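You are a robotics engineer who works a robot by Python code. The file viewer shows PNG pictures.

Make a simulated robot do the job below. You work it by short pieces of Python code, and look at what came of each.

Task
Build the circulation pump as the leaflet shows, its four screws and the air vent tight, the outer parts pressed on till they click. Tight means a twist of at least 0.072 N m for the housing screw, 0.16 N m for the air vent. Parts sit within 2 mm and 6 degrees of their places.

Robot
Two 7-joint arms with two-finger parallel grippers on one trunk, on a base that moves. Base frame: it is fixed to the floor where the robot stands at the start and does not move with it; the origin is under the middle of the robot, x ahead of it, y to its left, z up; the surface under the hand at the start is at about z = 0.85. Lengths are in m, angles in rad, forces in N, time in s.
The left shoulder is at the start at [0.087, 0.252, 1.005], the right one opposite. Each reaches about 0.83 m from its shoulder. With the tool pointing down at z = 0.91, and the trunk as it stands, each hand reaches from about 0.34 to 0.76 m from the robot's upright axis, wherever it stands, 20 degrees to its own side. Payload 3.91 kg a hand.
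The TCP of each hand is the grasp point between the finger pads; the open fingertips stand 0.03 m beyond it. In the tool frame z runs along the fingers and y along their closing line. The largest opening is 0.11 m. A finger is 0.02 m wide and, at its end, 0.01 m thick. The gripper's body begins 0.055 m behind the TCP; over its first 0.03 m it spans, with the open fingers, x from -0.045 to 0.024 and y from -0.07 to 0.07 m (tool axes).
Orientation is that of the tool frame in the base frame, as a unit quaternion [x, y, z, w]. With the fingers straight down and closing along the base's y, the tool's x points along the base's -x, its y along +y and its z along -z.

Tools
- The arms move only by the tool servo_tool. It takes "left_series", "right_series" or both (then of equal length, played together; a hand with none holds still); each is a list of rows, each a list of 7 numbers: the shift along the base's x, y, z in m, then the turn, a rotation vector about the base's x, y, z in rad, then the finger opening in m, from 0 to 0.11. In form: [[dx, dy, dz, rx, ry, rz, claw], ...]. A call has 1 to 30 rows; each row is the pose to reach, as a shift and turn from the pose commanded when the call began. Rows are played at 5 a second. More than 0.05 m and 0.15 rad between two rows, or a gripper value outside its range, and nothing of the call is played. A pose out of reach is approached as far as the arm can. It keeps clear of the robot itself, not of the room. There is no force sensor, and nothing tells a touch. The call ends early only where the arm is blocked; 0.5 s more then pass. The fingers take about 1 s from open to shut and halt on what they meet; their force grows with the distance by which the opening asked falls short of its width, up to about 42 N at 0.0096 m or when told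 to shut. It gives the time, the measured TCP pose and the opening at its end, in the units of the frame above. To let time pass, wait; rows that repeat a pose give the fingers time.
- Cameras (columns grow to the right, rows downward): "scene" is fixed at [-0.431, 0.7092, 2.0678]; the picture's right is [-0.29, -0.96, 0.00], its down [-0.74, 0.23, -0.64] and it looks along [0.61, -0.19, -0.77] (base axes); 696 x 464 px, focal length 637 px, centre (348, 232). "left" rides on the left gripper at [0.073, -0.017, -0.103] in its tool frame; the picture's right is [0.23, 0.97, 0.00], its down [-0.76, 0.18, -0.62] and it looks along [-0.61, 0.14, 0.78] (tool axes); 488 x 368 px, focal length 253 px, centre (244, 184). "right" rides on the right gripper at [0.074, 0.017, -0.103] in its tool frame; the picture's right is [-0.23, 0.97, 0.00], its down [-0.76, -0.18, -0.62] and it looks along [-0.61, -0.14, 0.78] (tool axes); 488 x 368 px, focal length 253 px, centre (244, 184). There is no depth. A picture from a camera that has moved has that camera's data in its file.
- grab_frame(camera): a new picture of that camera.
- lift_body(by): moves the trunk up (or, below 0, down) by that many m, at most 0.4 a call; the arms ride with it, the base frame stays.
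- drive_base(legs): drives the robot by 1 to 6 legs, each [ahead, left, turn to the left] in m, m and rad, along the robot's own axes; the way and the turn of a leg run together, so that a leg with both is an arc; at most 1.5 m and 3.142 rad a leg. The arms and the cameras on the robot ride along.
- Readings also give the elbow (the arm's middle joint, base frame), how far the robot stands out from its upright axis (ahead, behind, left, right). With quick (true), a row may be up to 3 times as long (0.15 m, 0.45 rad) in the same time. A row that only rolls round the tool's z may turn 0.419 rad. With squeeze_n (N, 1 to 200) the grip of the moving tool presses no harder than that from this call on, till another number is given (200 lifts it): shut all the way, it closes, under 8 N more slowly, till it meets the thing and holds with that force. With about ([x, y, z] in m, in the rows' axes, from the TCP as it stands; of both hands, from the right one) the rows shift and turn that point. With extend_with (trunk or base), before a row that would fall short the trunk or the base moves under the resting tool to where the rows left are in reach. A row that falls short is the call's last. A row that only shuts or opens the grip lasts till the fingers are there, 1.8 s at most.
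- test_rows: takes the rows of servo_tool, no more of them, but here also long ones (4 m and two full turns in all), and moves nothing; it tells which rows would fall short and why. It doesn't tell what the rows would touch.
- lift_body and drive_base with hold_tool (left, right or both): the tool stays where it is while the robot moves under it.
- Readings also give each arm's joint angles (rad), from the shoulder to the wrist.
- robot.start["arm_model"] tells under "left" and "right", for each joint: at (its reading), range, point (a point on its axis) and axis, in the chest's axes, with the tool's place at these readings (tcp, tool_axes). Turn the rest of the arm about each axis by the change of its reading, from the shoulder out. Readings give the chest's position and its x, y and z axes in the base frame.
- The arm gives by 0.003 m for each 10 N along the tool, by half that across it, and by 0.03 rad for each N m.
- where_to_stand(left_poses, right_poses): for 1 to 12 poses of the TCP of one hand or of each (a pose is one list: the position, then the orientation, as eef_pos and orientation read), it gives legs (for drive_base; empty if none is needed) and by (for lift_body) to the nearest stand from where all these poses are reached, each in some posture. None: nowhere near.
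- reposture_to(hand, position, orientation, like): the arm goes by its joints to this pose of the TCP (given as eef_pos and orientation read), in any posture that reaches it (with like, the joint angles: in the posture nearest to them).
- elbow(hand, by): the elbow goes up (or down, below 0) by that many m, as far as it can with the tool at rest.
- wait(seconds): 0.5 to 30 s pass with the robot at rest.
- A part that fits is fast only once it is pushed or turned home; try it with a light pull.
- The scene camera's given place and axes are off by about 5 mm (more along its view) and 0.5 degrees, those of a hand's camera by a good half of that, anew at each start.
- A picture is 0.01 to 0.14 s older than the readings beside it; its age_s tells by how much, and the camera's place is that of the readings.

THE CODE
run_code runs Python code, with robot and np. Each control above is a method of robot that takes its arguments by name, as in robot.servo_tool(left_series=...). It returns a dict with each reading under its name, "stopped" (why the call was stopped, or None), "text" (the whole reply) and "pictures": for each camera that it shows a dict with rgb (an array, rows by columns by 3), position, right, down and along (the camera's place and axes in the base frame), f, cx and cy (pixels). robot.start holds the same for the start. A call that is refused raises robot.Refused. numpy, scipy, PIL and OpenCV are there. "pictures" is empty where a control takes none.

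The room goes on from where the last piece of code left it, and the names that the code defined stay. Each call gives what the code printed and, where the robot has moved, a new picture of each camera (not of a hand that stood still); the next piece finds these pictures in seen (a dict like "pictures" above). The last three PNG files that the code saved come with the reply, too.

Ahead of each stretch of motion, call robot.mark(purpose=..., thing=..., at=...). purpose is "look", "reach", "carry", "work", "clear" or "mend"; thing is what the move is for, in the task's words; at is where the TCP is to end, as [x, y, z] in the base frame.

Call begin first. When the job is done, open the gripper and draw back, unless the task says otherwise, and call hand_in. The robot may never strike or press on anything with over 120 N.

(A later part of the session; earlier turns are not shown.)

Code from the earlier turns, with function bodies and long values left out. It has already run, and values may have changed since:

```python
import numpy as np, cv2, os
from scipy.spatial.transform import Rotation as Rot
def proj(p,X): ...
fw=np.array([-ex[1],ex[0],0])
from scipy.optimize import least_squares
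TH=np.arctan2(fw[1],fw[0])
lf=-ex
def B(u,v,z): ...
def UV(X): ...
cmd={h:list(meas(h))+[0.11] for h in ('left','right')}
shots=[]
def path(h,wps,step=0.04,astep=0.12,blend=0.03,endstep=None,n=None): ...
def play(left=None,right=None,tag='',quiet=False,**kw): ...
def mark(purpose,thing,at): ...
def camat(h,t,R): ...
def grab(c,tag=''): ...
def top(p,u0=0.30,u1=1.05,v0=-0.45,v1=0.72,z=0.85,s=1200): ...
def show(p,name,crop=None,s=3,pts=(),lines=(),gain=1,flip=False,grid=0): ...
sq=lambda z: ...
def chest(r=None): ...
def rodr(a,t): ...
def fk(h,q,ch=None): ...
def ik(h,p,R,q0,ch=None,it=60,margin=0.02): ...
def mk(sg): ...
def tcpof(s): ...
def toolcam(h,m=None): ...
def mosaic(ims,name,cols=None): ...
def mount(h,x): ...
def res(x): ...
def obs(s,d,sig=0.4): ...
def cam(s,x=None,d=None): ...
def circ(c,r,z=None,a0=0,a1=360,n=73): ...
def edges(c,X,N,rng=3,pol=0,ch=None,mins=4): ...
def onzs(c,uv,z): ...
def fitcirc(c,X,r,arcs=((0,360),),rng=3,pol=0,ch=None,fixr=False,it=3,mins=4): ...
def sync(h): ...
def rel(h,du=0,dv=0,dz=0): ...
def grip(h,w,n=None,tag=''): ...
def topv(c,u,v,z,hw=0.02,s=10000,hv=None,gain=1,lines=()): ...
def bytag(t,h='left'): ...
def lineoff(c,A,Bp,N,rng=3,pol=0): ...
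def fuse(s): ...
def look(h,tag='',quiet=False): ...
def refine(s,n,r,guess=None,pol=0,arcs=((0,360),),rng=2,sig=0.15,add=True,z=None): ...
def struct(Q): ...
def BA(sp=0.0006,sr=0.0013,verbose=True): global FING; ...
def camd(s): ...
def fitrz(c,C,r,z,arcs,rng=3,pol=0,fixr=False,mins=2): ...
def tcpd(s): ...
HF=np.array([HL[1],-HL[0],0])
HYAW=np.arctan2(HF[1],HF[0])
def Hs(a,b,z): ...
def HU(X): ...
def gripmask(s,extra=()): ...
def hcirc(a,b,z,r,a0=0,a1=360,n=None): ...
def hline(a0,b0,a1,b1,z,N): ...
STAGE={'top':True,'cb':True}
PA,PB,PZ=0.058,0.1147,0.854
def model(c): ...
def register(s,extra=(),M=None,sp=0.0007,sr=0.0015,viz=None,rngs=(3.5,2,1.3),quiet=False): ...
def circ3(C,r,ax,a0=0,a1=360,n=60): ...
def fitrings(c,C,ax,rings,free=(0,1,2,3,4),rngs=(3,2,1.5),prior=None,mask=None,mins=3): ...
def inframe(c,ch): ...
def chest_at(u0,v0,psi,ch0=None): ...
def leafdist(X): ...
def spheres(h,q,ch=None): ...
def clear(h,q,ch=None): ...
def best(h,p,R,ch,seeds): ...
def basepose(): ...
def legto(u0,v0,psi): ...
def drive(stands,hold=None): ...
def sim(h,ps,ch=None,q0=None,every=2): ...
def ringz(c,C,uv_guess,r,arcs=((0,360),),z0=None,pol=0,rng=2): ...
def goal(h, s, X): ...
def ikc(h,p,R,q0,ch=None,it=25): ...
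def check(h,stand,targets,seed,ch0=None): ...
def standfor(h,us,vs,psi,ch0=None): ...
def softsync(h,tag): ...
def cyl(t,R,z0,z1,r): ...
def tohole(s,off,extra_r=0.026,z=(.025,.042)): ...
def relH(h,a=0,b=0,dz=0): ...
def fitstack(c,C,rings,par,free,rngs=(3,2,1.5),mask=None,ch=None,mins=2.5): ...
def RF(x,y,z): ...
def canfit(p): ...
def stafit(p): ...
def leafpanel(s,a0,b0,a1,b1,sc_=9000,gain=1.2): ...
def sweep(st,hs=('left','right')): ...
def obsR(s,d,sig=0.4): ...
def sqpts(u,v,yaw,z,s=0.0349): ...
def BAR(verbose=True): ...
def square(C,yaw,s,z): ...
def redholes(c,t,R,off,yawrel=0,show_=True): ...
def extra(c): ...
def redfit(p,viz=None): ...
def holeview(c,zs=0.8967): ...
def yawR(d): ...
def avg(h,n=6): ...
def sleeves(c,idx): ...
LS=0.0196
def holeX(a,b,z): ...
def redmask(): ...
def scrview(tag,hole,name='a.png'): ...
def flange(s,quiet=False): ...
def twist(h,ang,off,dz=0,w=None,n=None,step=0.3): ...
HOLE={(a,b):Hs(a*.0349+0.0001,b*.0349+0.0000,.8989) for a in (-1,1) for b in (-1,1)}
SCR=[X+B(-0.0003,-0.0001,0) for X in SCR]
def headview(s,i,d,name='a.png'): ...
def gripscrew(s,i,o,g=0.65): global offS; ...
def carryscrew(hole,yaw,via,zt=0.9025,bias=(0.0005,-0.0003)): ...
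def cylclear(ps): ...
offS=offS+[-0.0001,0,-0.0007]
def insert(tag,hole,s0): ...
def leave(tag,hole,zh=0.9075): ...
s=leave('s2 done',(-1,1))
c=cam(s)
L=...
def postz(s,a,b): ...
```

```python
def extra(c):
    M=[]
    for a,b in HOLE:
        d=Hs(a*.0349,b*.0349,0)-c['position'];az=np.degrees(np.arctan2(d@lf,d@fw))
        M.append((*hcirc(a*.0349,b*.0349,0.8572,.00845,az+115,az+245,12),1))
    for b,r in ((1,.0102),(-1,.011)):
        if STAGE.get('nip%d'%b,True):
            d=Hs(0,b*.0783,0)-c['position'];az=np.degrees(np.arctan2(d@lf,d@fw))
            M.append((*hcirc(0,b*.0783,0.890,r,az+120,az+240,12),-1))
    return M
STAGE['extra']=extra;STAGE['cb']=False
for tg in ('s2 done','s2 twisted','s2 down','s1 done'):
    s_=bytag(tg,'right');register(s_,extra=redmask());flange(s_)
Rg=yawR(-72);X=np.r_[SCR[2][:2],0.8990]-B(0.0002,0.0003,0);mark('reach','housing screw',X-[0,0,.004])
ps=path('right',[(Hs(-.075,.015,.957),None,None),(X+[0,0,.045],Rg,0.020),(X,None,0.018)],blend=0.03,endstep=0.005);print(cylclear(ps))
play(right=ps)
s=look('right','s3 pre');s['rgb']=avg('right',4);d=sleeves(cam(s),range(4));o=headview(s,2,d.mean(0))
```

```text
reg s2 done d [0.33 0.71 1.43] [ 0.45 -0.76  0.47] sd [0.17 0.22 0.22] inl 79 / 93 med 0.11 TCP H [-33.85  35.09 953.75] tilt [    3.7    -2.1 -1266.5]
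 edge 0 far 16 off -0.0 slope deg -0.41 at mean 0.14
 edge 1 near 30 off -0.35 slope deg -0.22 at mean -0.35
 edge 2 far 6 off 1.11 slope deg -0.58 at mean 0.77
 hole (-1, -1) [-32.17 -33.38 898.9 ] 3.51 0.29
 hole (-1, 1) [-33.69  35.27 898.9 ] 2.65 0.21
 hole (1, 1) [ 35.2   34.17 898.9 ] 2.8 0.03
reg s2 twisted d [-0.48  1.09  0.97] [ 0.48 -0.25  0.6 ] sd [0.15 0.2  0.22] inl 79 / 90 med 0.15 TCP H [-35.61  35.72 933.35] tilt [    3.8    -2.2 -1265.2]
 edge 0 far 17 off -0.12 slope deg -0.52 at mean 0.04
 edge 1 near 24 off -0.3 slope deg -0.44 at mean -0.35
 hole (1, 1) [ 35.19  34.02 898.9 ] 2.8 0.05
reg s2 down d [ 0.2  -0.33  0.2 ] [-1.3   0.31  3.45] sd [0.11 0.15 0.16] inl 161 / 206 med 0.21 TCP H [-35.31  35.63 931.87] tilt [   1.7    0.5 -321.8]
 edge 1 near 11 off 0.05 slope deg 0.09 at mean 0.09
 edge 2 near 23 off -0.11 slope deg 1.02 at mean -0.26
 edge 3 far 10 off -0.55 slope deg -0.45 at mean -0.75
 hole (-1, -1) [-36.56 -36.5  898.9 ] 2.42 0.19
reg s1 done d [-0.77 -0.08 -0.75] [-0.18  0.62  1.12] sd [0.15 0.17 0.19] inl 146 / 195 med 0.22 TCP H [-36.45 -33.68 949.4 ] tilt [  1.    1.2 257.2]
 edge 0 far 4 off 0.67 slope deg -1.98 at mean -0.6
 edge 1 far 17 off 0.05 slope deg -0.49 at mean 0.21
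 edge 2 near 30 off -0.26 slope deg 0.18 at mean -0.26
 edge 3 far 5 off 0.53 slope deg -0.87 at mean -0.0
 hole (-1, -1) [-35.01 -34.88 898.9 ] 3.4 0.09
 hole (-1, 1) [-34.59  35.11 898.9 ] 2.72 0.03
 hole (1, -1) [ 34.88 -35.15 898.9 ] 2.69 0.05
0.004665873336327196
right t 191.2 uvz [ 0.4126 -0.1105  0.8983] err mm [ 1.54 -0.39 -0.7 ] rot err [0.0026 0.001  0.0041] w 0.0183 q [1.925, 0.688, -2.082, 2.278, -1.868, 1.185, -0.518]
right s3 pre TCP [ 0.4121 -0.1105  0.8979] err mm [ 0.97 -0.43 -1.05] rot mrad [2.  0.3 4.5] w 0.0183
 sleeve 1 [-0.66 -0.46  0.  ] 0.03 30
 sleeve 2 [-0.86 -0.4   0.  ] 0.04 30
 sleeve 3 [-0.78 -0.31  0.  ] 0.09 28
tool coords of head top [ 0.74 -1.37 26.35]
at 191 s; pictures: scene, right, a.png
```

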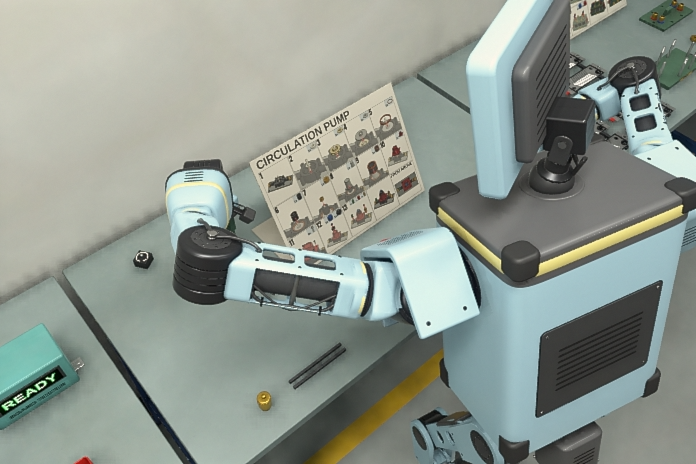

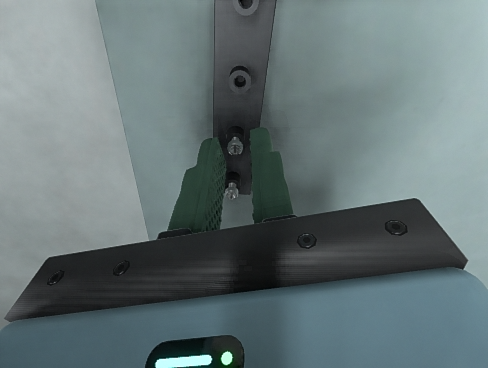

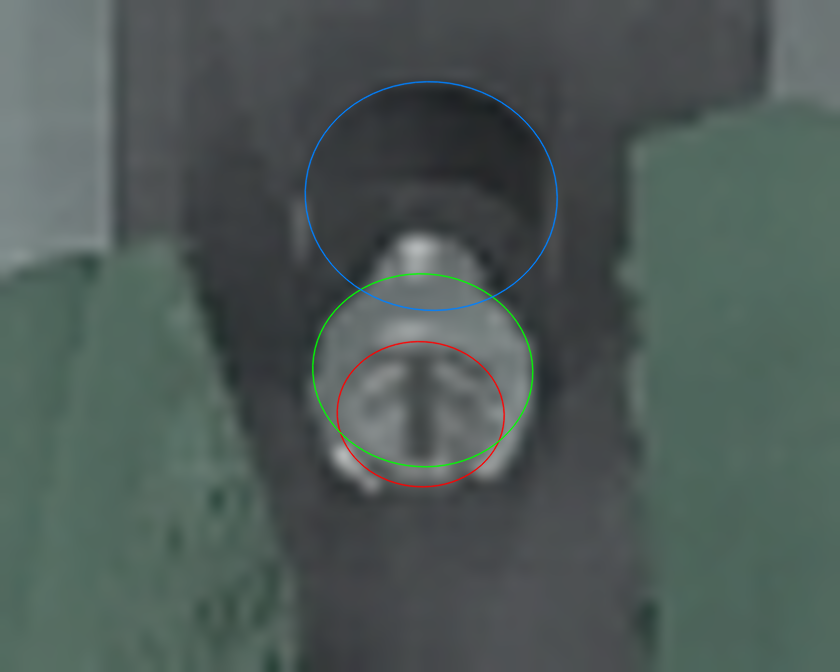

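```python
s=gripscrew(s,2,o+[0,0,.0003],0.7)
```

```text
right t 192.9 uvz [ 0.4104 -0.1107  0.8942] err mm [ 0.43 -0.83 -2.15] rot err [0.0026 0.001  0.0041] w 0.0083 q [1.918, 0.688, -2.086, 2.279, -1.878, 1.183, -0.511]
right s3 gripped TCP [ 0.4108 -0.1107  0.8945] err mm [ 0.81 -0.8  -1.81] rot mrad [2.8 0.3 4. ] w 0.0083
 sleeve 1 [ 0.3  -0.68  0.  ] 0.03 30
 sleeve 3 [ 0.07 -0.44  0.  ] 0.21 18
tool coords of head top [ 0.06  0.7  22.94]
at 193 s; pictures: scene, right, a.png
```

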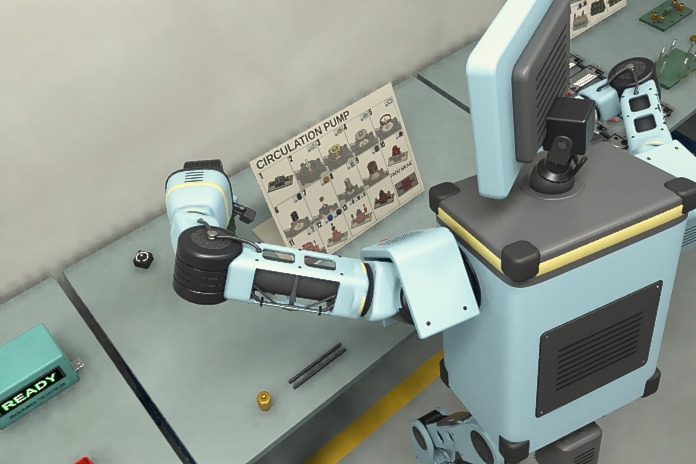

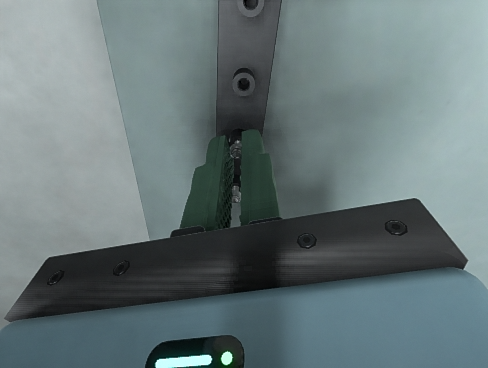

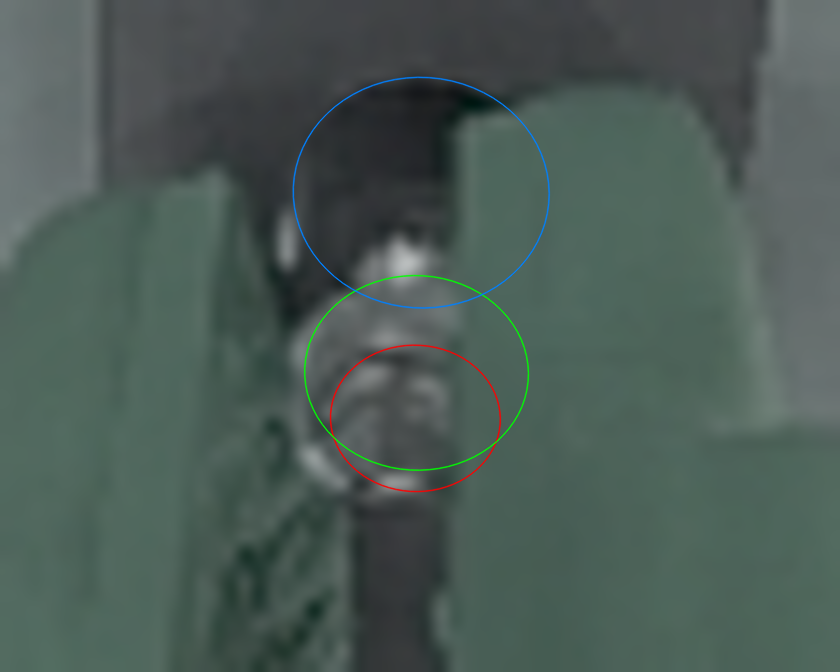

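```python
HOLE[1,-1]=Hs(.0349,-.0352,.8989);HOLE[1,1]=Hs(.0351,.0346,.8989)
ps=carryscrew((1,-1),-72,[(Hs(.03,-.09,.968),None,None)],zt=0.9030,bias=(0.0,-0.0005));print(len(ps),cylclear(ps))
play(right=ps);s,t,R,tip=scrview('s3 near',(1,-1));flange(s)
```

```text
16 0.004092836667476091
right t 196.4 uvz [0.5246 0.1428 0.9453] err mm [ 0.18  1.73 -0.24] rot err [0.0026 0.001  0.0023] w 0.0083 q [1.904, -0.115, -1.829, 1.581, -1.545, 1.307, -0.466]
right s3 near TCP [0.5244 0.1418 0.9447] err mm [-0.03  0.77 -0.87] rot mrad [2.3 0.7 3.6] w 0.0083
reg s3 near d [ 1.26 -0.01  0.16] [ 0.01 -0.53 -0.15] sd [0.28 0.44 0.56] inl 39 / 44 med 0.14 TCP H [ 36.31 -33.92 944.84] tilt [    1.9     1.6 -1264.3]
tip H [ 36.12 -33.83 902.3 ] tip-hole tool [ 0.93  1.59 -3.4 ]
 edge 0 far 22 off 1.01 slope deg -0.39 at mean 1.05
 edge 2 far 4 off -1.19 slope deg 0.03 at mean -1.18
 hole (1, -1) [ 35.65 -34.1  898.9 ] 2.04 0.16
 hole (1, 1) [ 36.06  34.46 898.9 ] 2.81 0.03
at 196 s; pictures: scene, right, a.png
```

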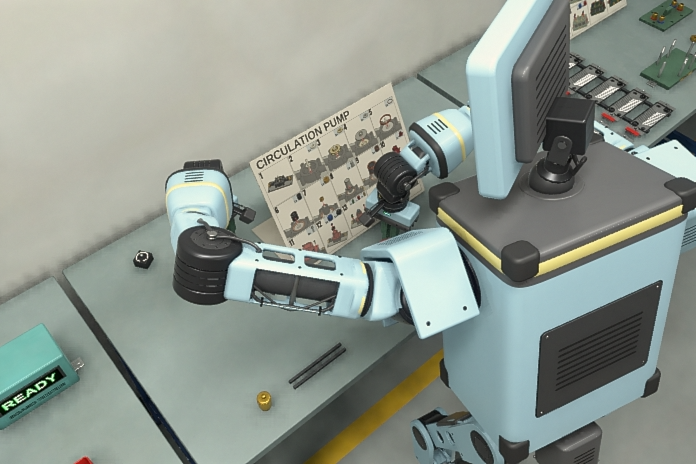

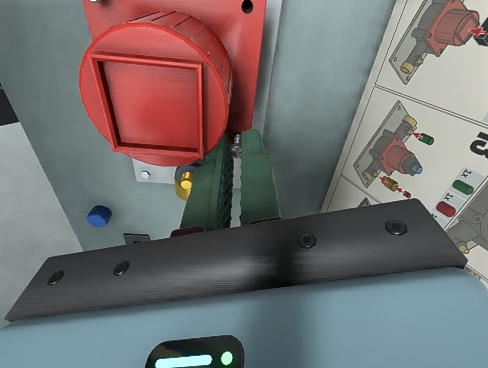

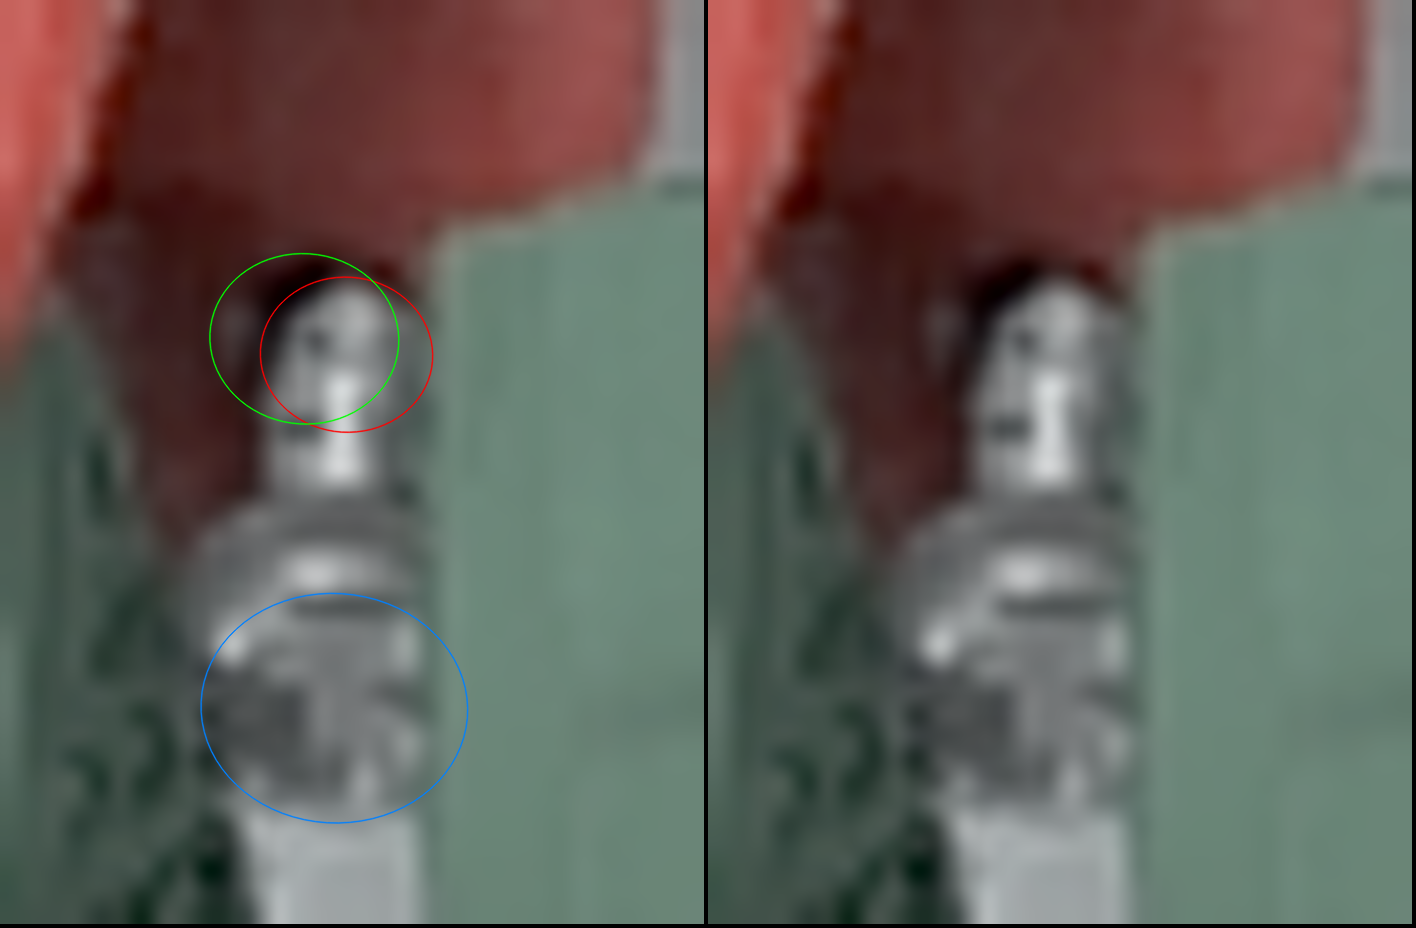

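```python
def sq(h,z,o=(0,0)): return square(Hs(o[0],o[1],0),HYAW-TH,h,z)
s0=bytag('red done','right')
L=[sq(.0195,.951),sq(.0172,.951),circ(Hs(0,0,0),.030,.947),sq(.0437,.8989),circ(HOLE[1,1],.0028),circ(HOLE[1,-1],.0028)]
show(camd(s0),'a.png',(160,20,305,175),8,gain=1.4,lines=L)
show(cam(s),'b.png',(75,0,285,175),6,gain=1.4,lines=L)
```

```text
at 196 s; pictures: a.png, b.png
```

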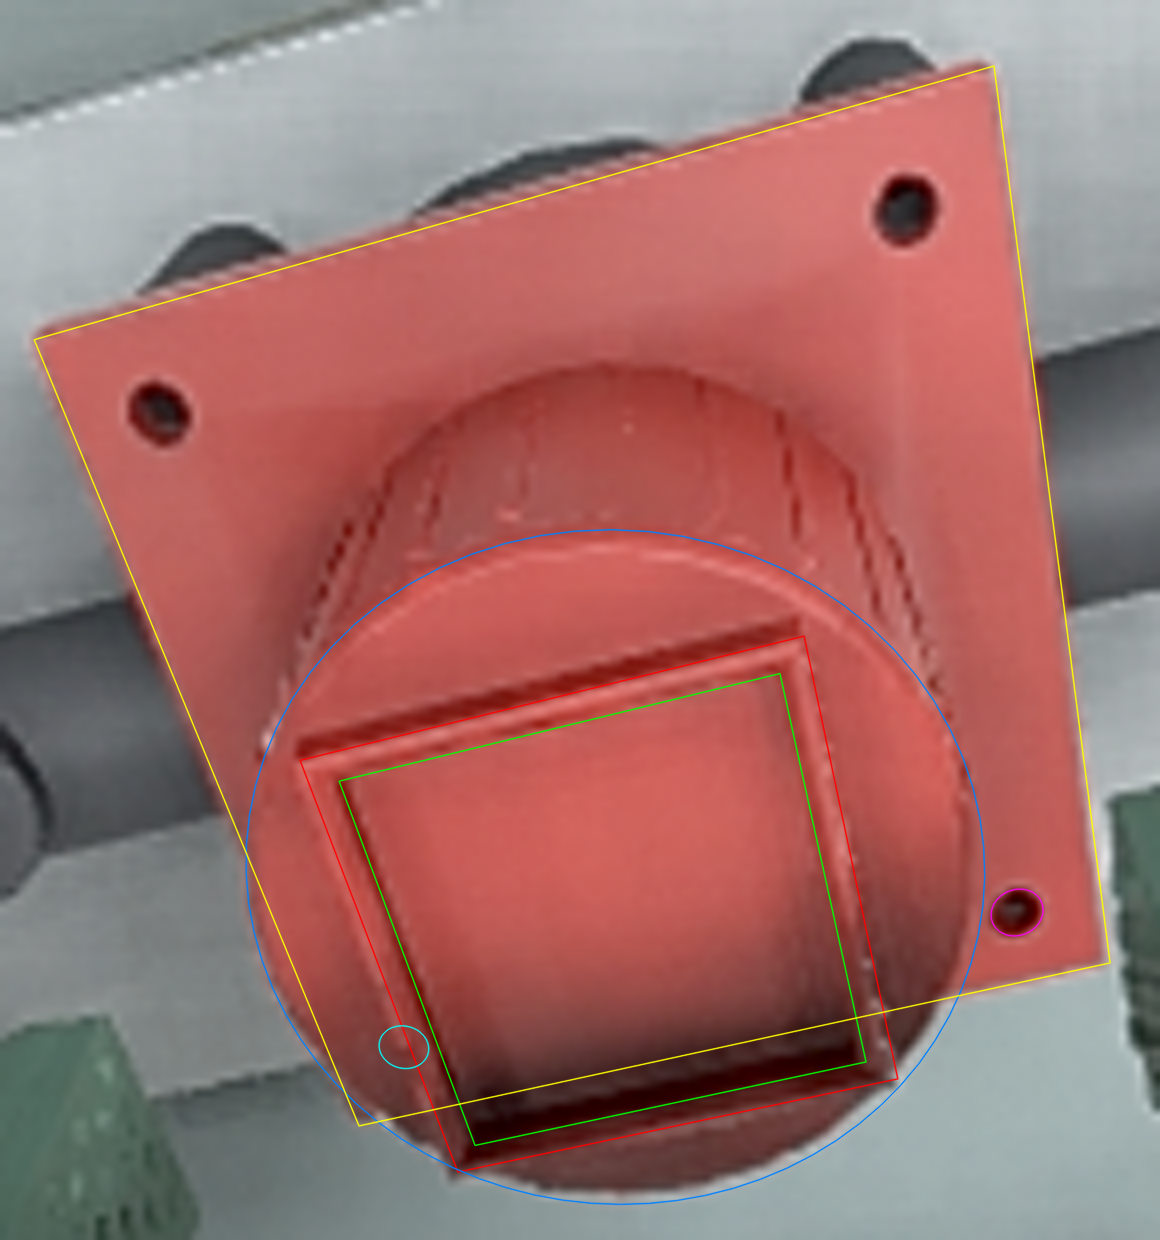

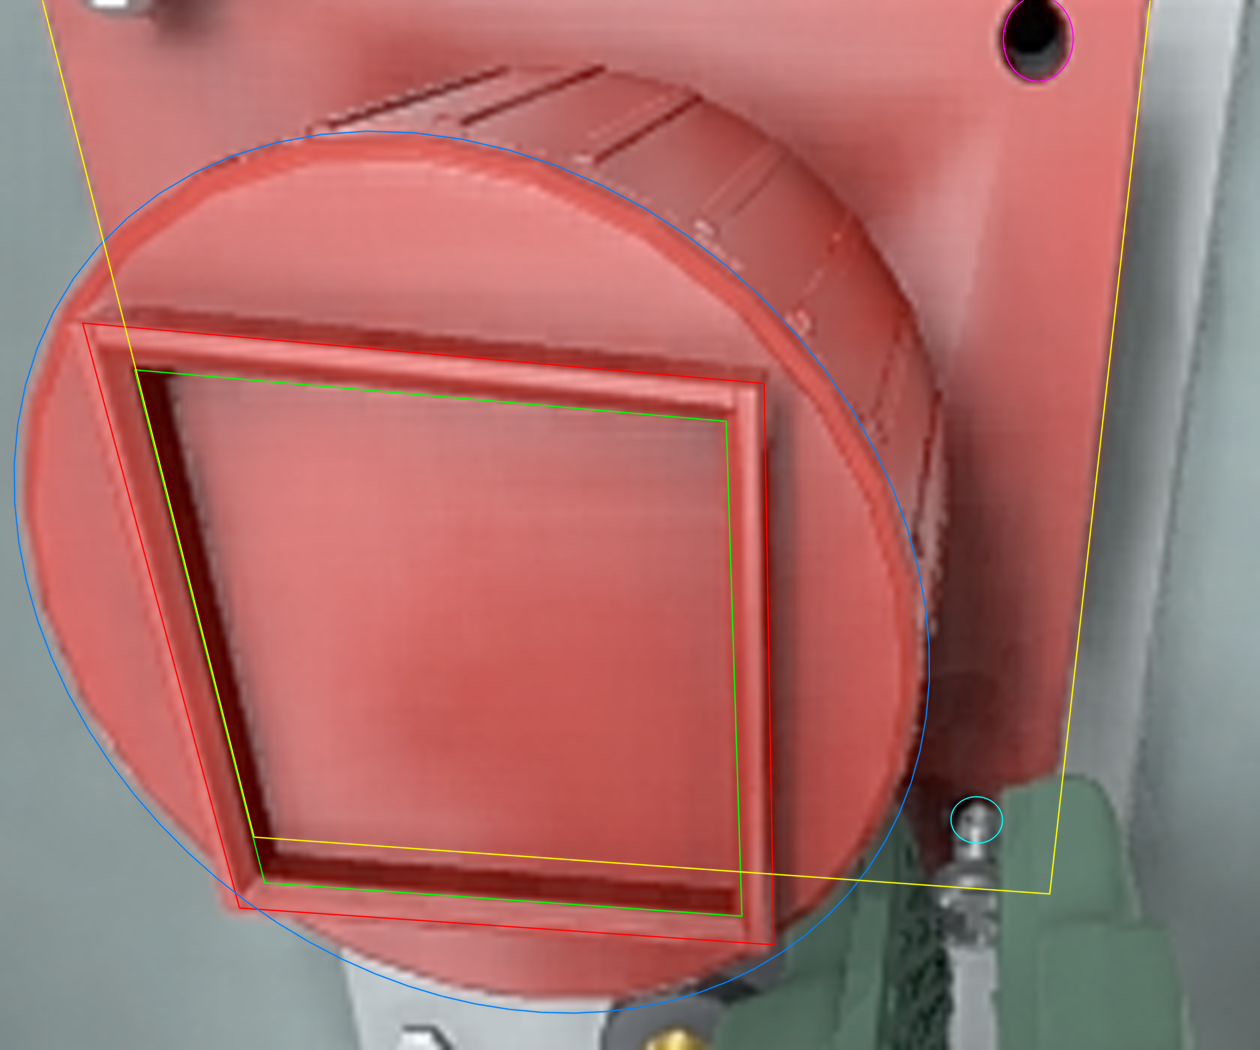

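```python
FREE={(1,1),(1,-1)}
def vis(c,X,r=.032,z1=.953):
    o=HU(c['position']);P=np.array([HU(x) for x in X]);ok=np.ones(len(X),bool)
    for f in np.linspace(0.01,0.7,70):
        Q=P+(o-P)*f;ok&=~((np.hypot(Q[:,0],Q[:,1])<r)&(Q[:,2]<z1)&(Q[:,2]>.893))
        ok&=~((np.abs(Q[:,0])<.0445)&(np.abs(Q[:,1])<.0445)&(Q[:,2]<.8985)&(Q[:,2]>.8946))
    return ok
def runs(X,N,ok,pol):
    out=[];i=0
    while i<len(X):
        if ok[i]:
            j=i
            while j<len(X) and ok[j]: j+=1
            if j-i>=3: out.append((X[i:j],N[i:j],pol))
            i=j
        else: i+=1
    return out
def modelH(c,skip=None,rtop=0.0292):
    M=[];o=HU(c['position'])
    for k in range(4):
        n=Rot.from_euler('z',k*np.pi/2).apply(HF);tg=np.cross([0,0,1],n);near=(c['position']-Hs(0,0,.9))@n>0.0437
        X=Hs(0,0,.8943 if near else .8987)+n*.0437+np.linspace(-.041,.041,28)[:,None]*tg;M+=runs(X,np.tile(n,(28,1)),vis(c,X+[0,0,0.005*near]),0)
    for h in FREE:
        if h!=skip:
            X,N=hcirc(h[0]*.0349,h[1]*.0349,.8989,.00275,0,345,16);M+=runs(X,N,vis(c,X),1)
    az=np.degrees(np.arctan2(-o[1],-o[0]));X,N=hcirc(0,0,.947,rtop,az-70,az+70,36);M.append((X,N,0))
    for X,N,pol in extra(c)[:4]: M+=runs(X,N,vis(c,X),pol)
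    return M
def regH(s,skip=None,viz=None):
    s.pop('_d',None);return register(s,M=modelH(cam(s),skip),viz=viz)
s0=bytag('red done','right');print(HU(tcpd(s0)[0])*1e3);d0=s0['_d'];regH(s0,viz='b.png');s0['_d']=d0
t,R=regH(s,(1,-1),viz='a.png');tip=t+R@(offS+[0,0,LS]);print('tip H',np.round(HU(tip)*1e3,2),np.round(R.T@(tip-Hs(.0349,-.0349,.8989))*1e3,2))
```

```text
[  0.2062   0.7018 994.7158]
reg red done d [ 0.2  -0.53 -0.13] [-0.16  0.18  0.02] sd [0.18 0.15 0.22] inl 98 / 124 med 0.27 TCP H [  0.56   0.98 994.6 ] tilt [ -0.   -3.7 -22.8]
reg s3 near d [ 0.35 -0.11  0.43] [ 0.09 -0.03  0.15] sd [0.09 0.16 0.16] inl 55 / 67 med 0.18 TCP H [ 35.4  -34.03 945.1 ] tilt [    1.7     2.  -1264. ]
tip H [ 35.19 -33.93 902.56] [ 0.84  0.57 -3.66]
at 196 s; pictures: b.png, a.png
```

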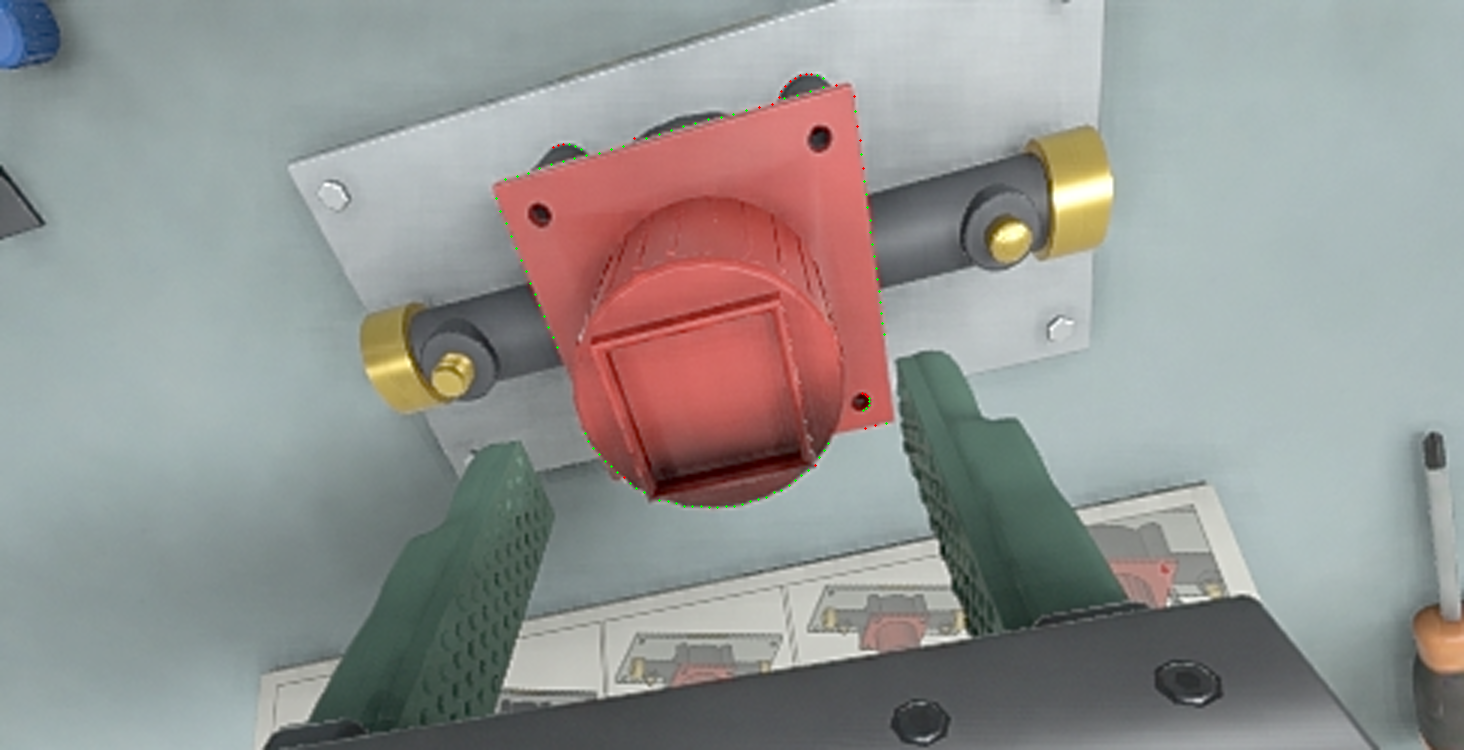

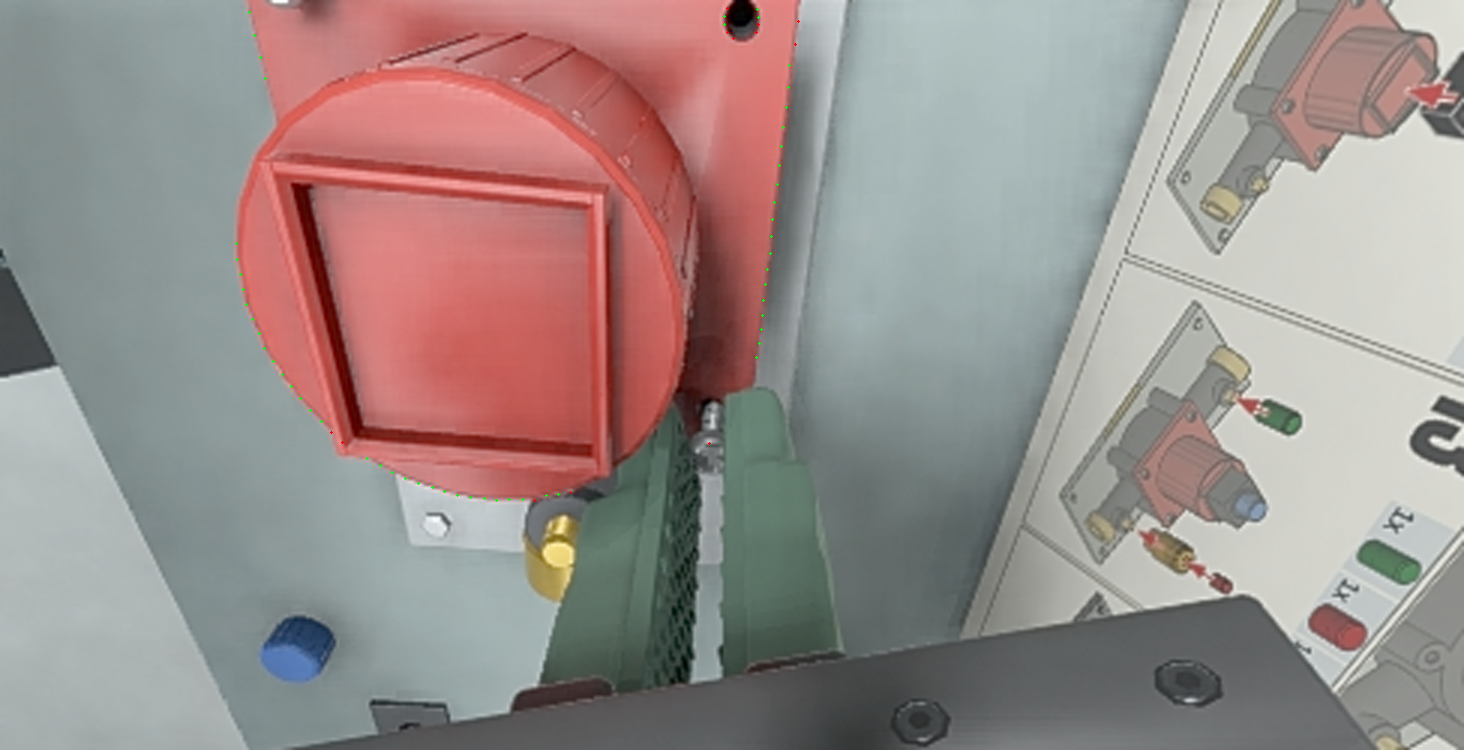

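```python
HOLE={h:Hs(h[0]*.0349,h[1]*.0349,.8989) for h in HOLE};offS=offS+[0,0.00012,0]
def scrview(tag,hole,name='a.png'):
    s=look('right',tag);s['rgb']=avg('right',4);t,R=regH(s,hole);c=camd(s)
    tip=t+R@(offS+[0,0,LS]);print('tip H',np.round(HU(tip)*1e3,2),'tip-hole tool',np.round(R.T@(tip-HOLE[hole])*1e3,2),'err',np.round(UV(t-cmd['right'][0])*1e3,2))
    uv=proj(c,tip);a=show(c,None,(uv[0]-16,uv[1]-12,uv[0]+16,uv[1]+26),20,gain=1.8,lines=[circ(tip,.0025),circ(HOLE[hole],.0028),circ(t+R@offS,.0035)])
    b=show(c,None,(uv[0]-16,uv[1]-12,uv[0]+16,uv[1]+26),20,gain=1.8);mosaic([a,b],name)
    return s,t,R,tip
X=cmd['right'][0]+R@[-0.0006,-0.0005,0];Rc=cmd['right'][1]
play(right=[(X-[0,0,dz],Rc,0.0) for dz in (.0012,.0028)],quiet=True)
s,t,R,tip=scrview('s3 mouth',(1,-1))
```

```text
right s3 mouth TCP [0.526  0.1407 0.9432] err mm [1.82 0.39 0.48] rot mrad [ 3.2 -0.4  2.2] w 0.0083
reg s3 mouth d [-0.2   0.09 -0.04] [0.01 0.05 0.21] sd [0.08 0.16 0.15] inl 55 / 63 med 0.12 TCP H [ 36.42 -34.93 943.18] tilt [    3.      1.7 -1265.3]
tip H [ 36.36 -34.76 900.64] tip-hole tool [-0.32  1.43 -1.73] err [1.63 0.48 0.44]
at 197 s; pictures: scene, a.png
```

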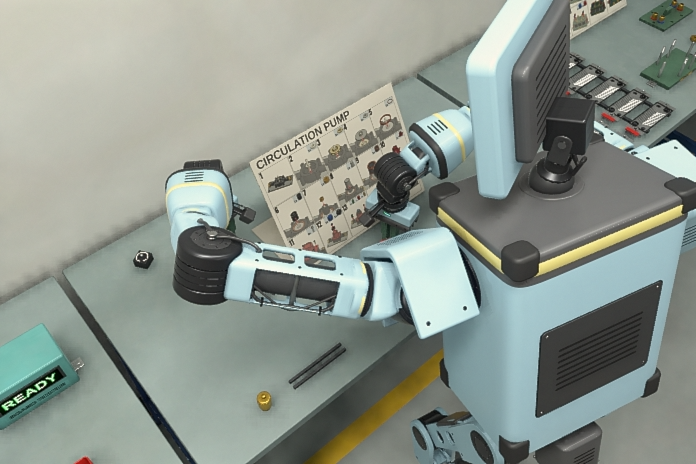

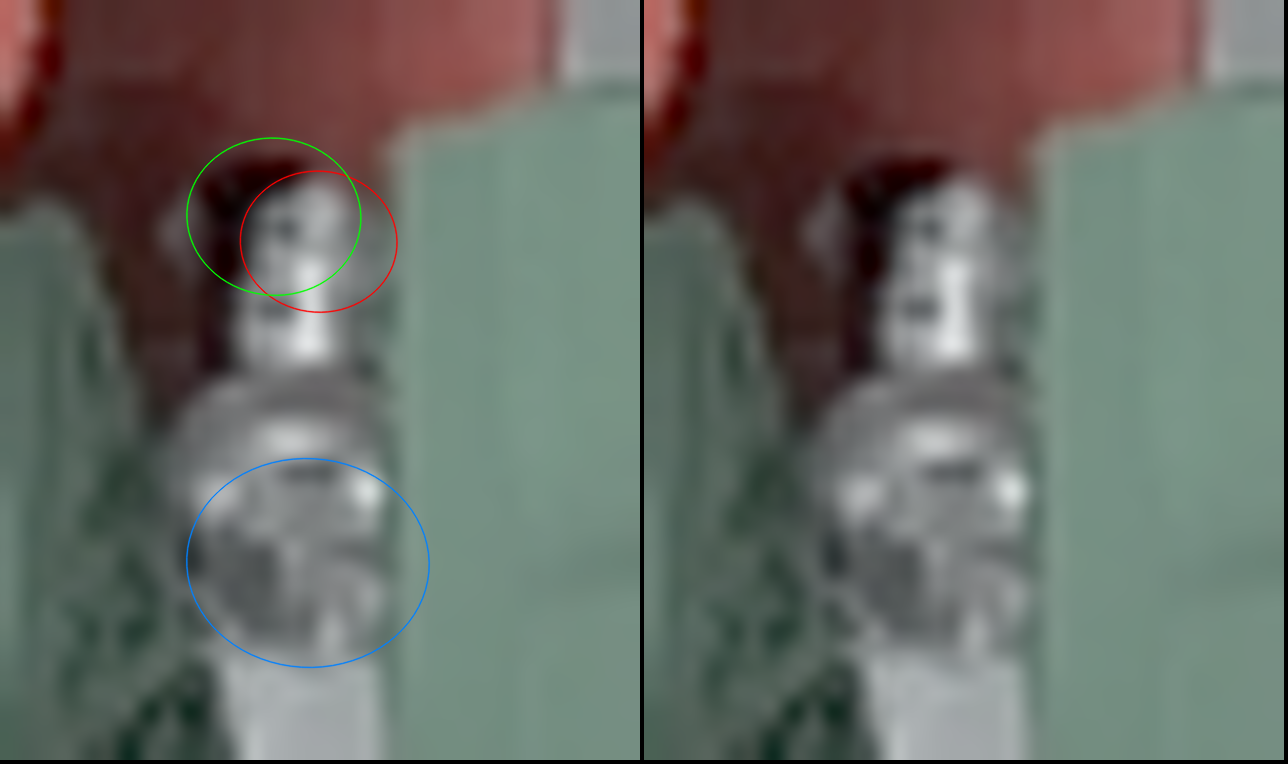

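```python
HOLE[1,-1]=Hs(.0348,-.0353,.8989)
X=cmd['right'][0]+R@[0.0,-0.0011,0]
play(right=[(X-[0,0,.0008],Rc,0.0)],quiet=True)
s,t,R,tip=scrview('s3 mouth2',(1,-1))
```

```text
right s3 mouth2 TCP [0.5253 0.1415 0.9429] err mm [2.18 1.57 0.99] rot mrad [ 2.9 -1.8  3.4] w 0.0081
reg s3 mouth2 d [-0.1  -0.62  0.06] [-0.07  0.02  0.24] sd [0.08 0.15 0.15] inl 57 / 67 med 0.12 TCP H [ 35.82 -34.79 942.99] tilt [    3.6     0.3 -1264.1]
tip H [ 35.82 -34.64 900.45] tip-hole tool [ 0.31  1.18 -1.55] err [2.08 0.95 1.05]
at 197 s; pictures: scene, a.png
```

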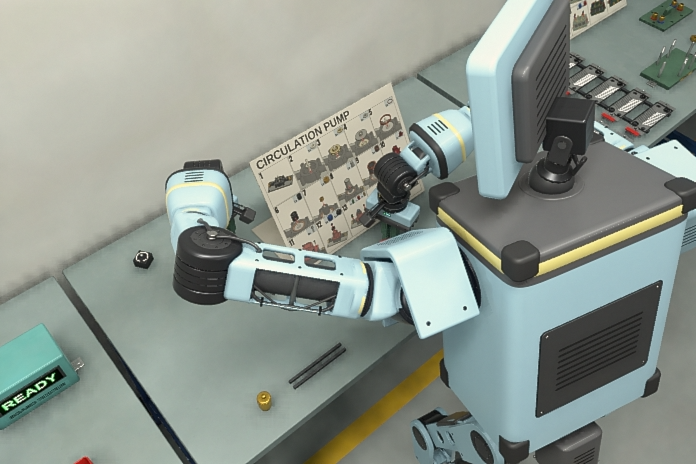

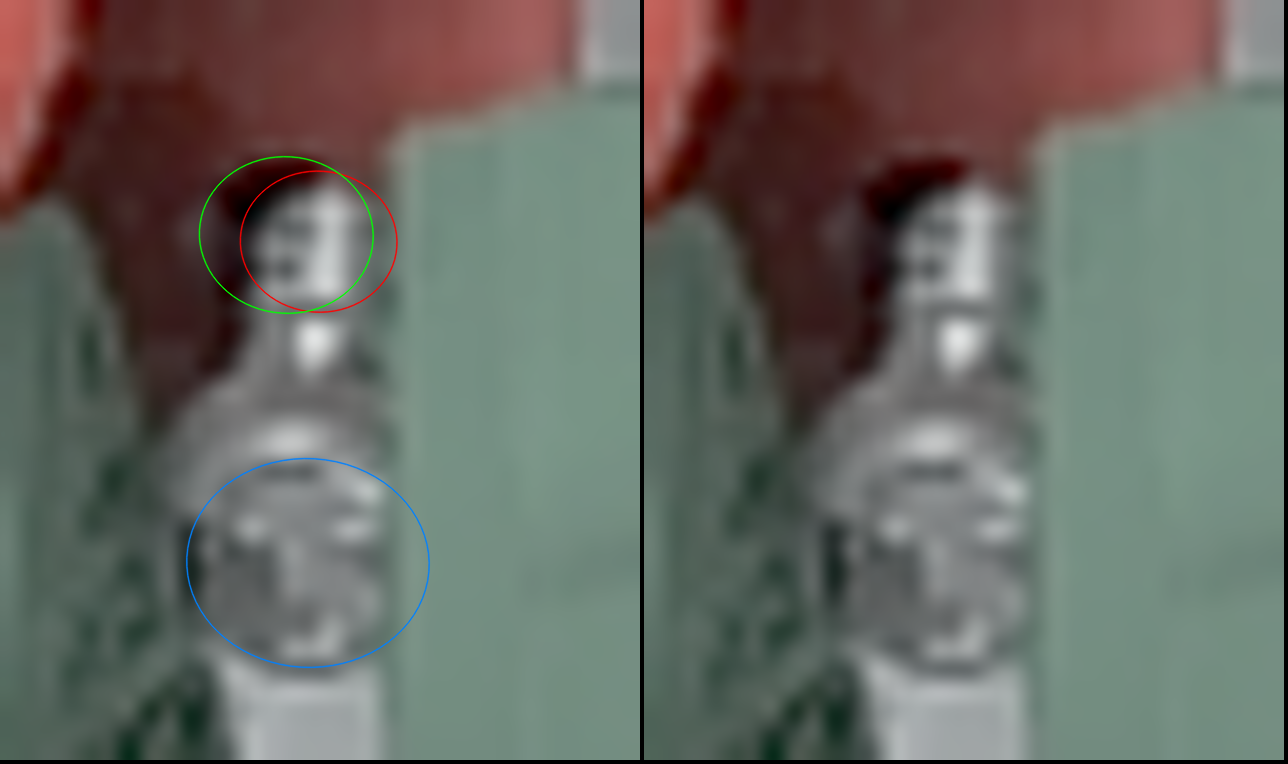

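```python
X=cmd['right'][0]+R@[-0.0001,-0.0005,0]
play(right=[(X+[0,0,.0010],Rc,0.0)],quiet=True)
s,t,R,tip=scrview('s3 mouth3',(1,-1))
```

```text
right s3 mouth3 TCP [0.5248 0.1412 0.9429] err mm [ 2.15  1.51 -0.07] rot mrad [ 1.9 -1.5  4.5] w 0.0083
reg s3 mouth3 d [-0.1 -0.5  0.2] [-0.   -0.01  0.18] sd [0.09 0.17 0.16] inl 57 / 67 med 0.19 TCP H [ 35.35 -34.98 943.07] tilt [    2.6    -0.2 -1263. ]
tip H [ 35.34 -34.87 900.52] tip-hole tool [ 0.24  0.65 -1.62] err [2.05 1.01 0.13]
at 198 s; pictures: scene, a.png
```

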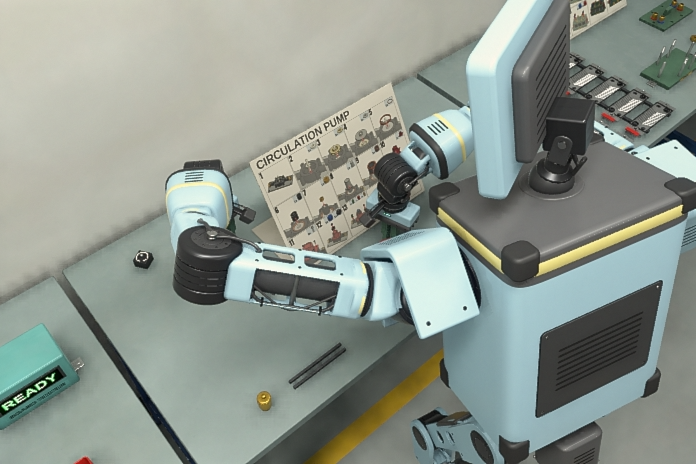

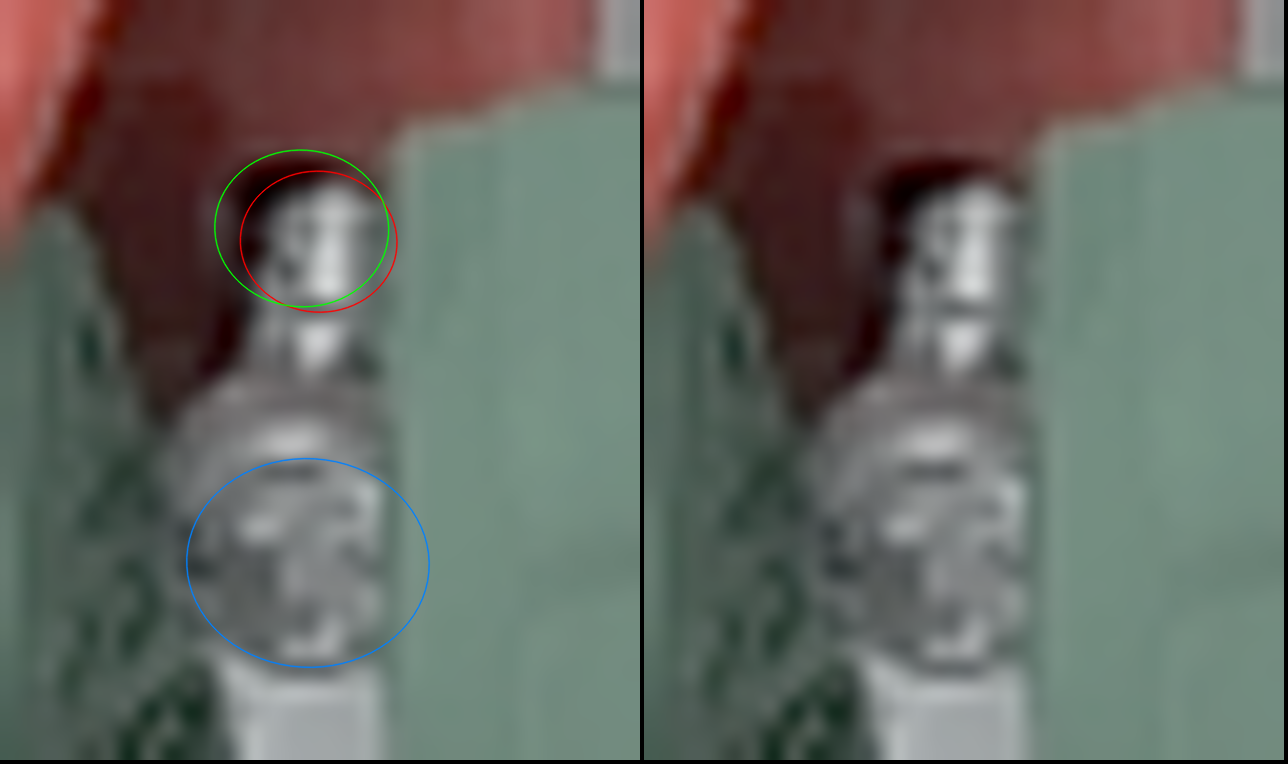

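```python
offS=offS+[0,0.00025,0.0008]
X=cmd['right'][0]+R@[0.0,-0.0006,0]
play(right=[(X+[0,0,.0005],Rc,0.0)],quiet=True)
s,t,R,tip=scrview('s3 mouth4',(1,-1))
```

```text
right s3 mouth4 TCP [0.5236 0.1401 0.9429] err mm [ 1.54  0.52 -0.5 ] rot mrad [1.6 0.3 3.7] w 0.0083
reg s3 mouth4 d [ 0.19 -0.21 -0.1 ] [-0.02  0.    0.11] sd [0.08 0.16 0.15] inl 53 / 64 med 0.16 TCP H [ 34.46 -35.88 942.84] tilt [    1.2     1.3 -1263.9]
tip H [ 34.61 -35.69 899.5 ] tip-hole tool [-0.31 -0.31 -0.6 ] err [ 1.72  0.31 -0.6 ]
at 198 s; pictures: scene, a.png
```

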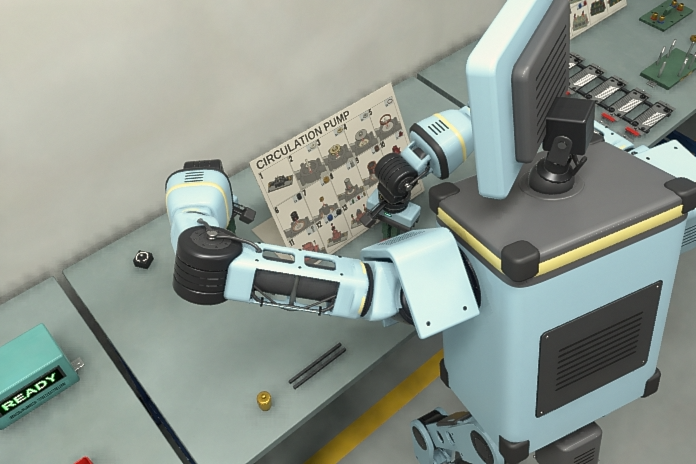

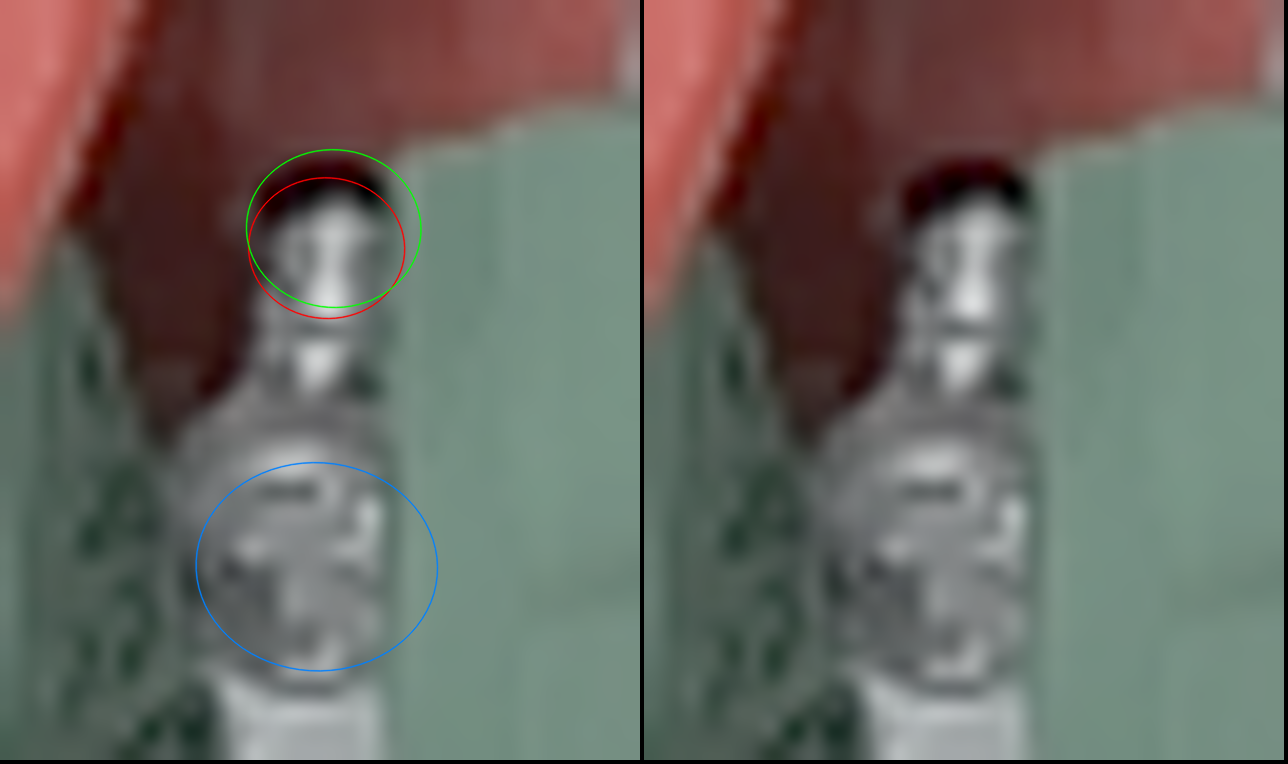

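```python
offS=offS+[-0.0002,0,-0.0006]
X=cmd['right'][0]+R@[0.0005,0.0001,0]
play(right=[(X-[0,0,dz],Rc,0.0) for dz in (.0008,.002,.0038,.0055)],quiet=True)
s,t,R,tip=scrview('s3 in',(1,-1))
```

```text
right s3 in TCP [0.5229 0.1391 0.9373] err mm [ 0.89 -0.94 -0.59] rot mrad [1.5 0.8 4.3] w 0.0083
reg s3 in d [ 0.01  0.54 -0.24] [0.03 0.05 0.08] sd [0.08 0.16 0.15] inl 48 / 60 med 0.16 TCP H [ 33.59 -36.09 937.11] tilt [    0.8     1.7 -1263.3]
tip H [ 33.78 -36.1  894.37] tip-hole tool [-0.45 -1.22  4.53] err [ 0.91 -0.4  -0.83]
at 199 s; pictures: scene, right, a.png
```

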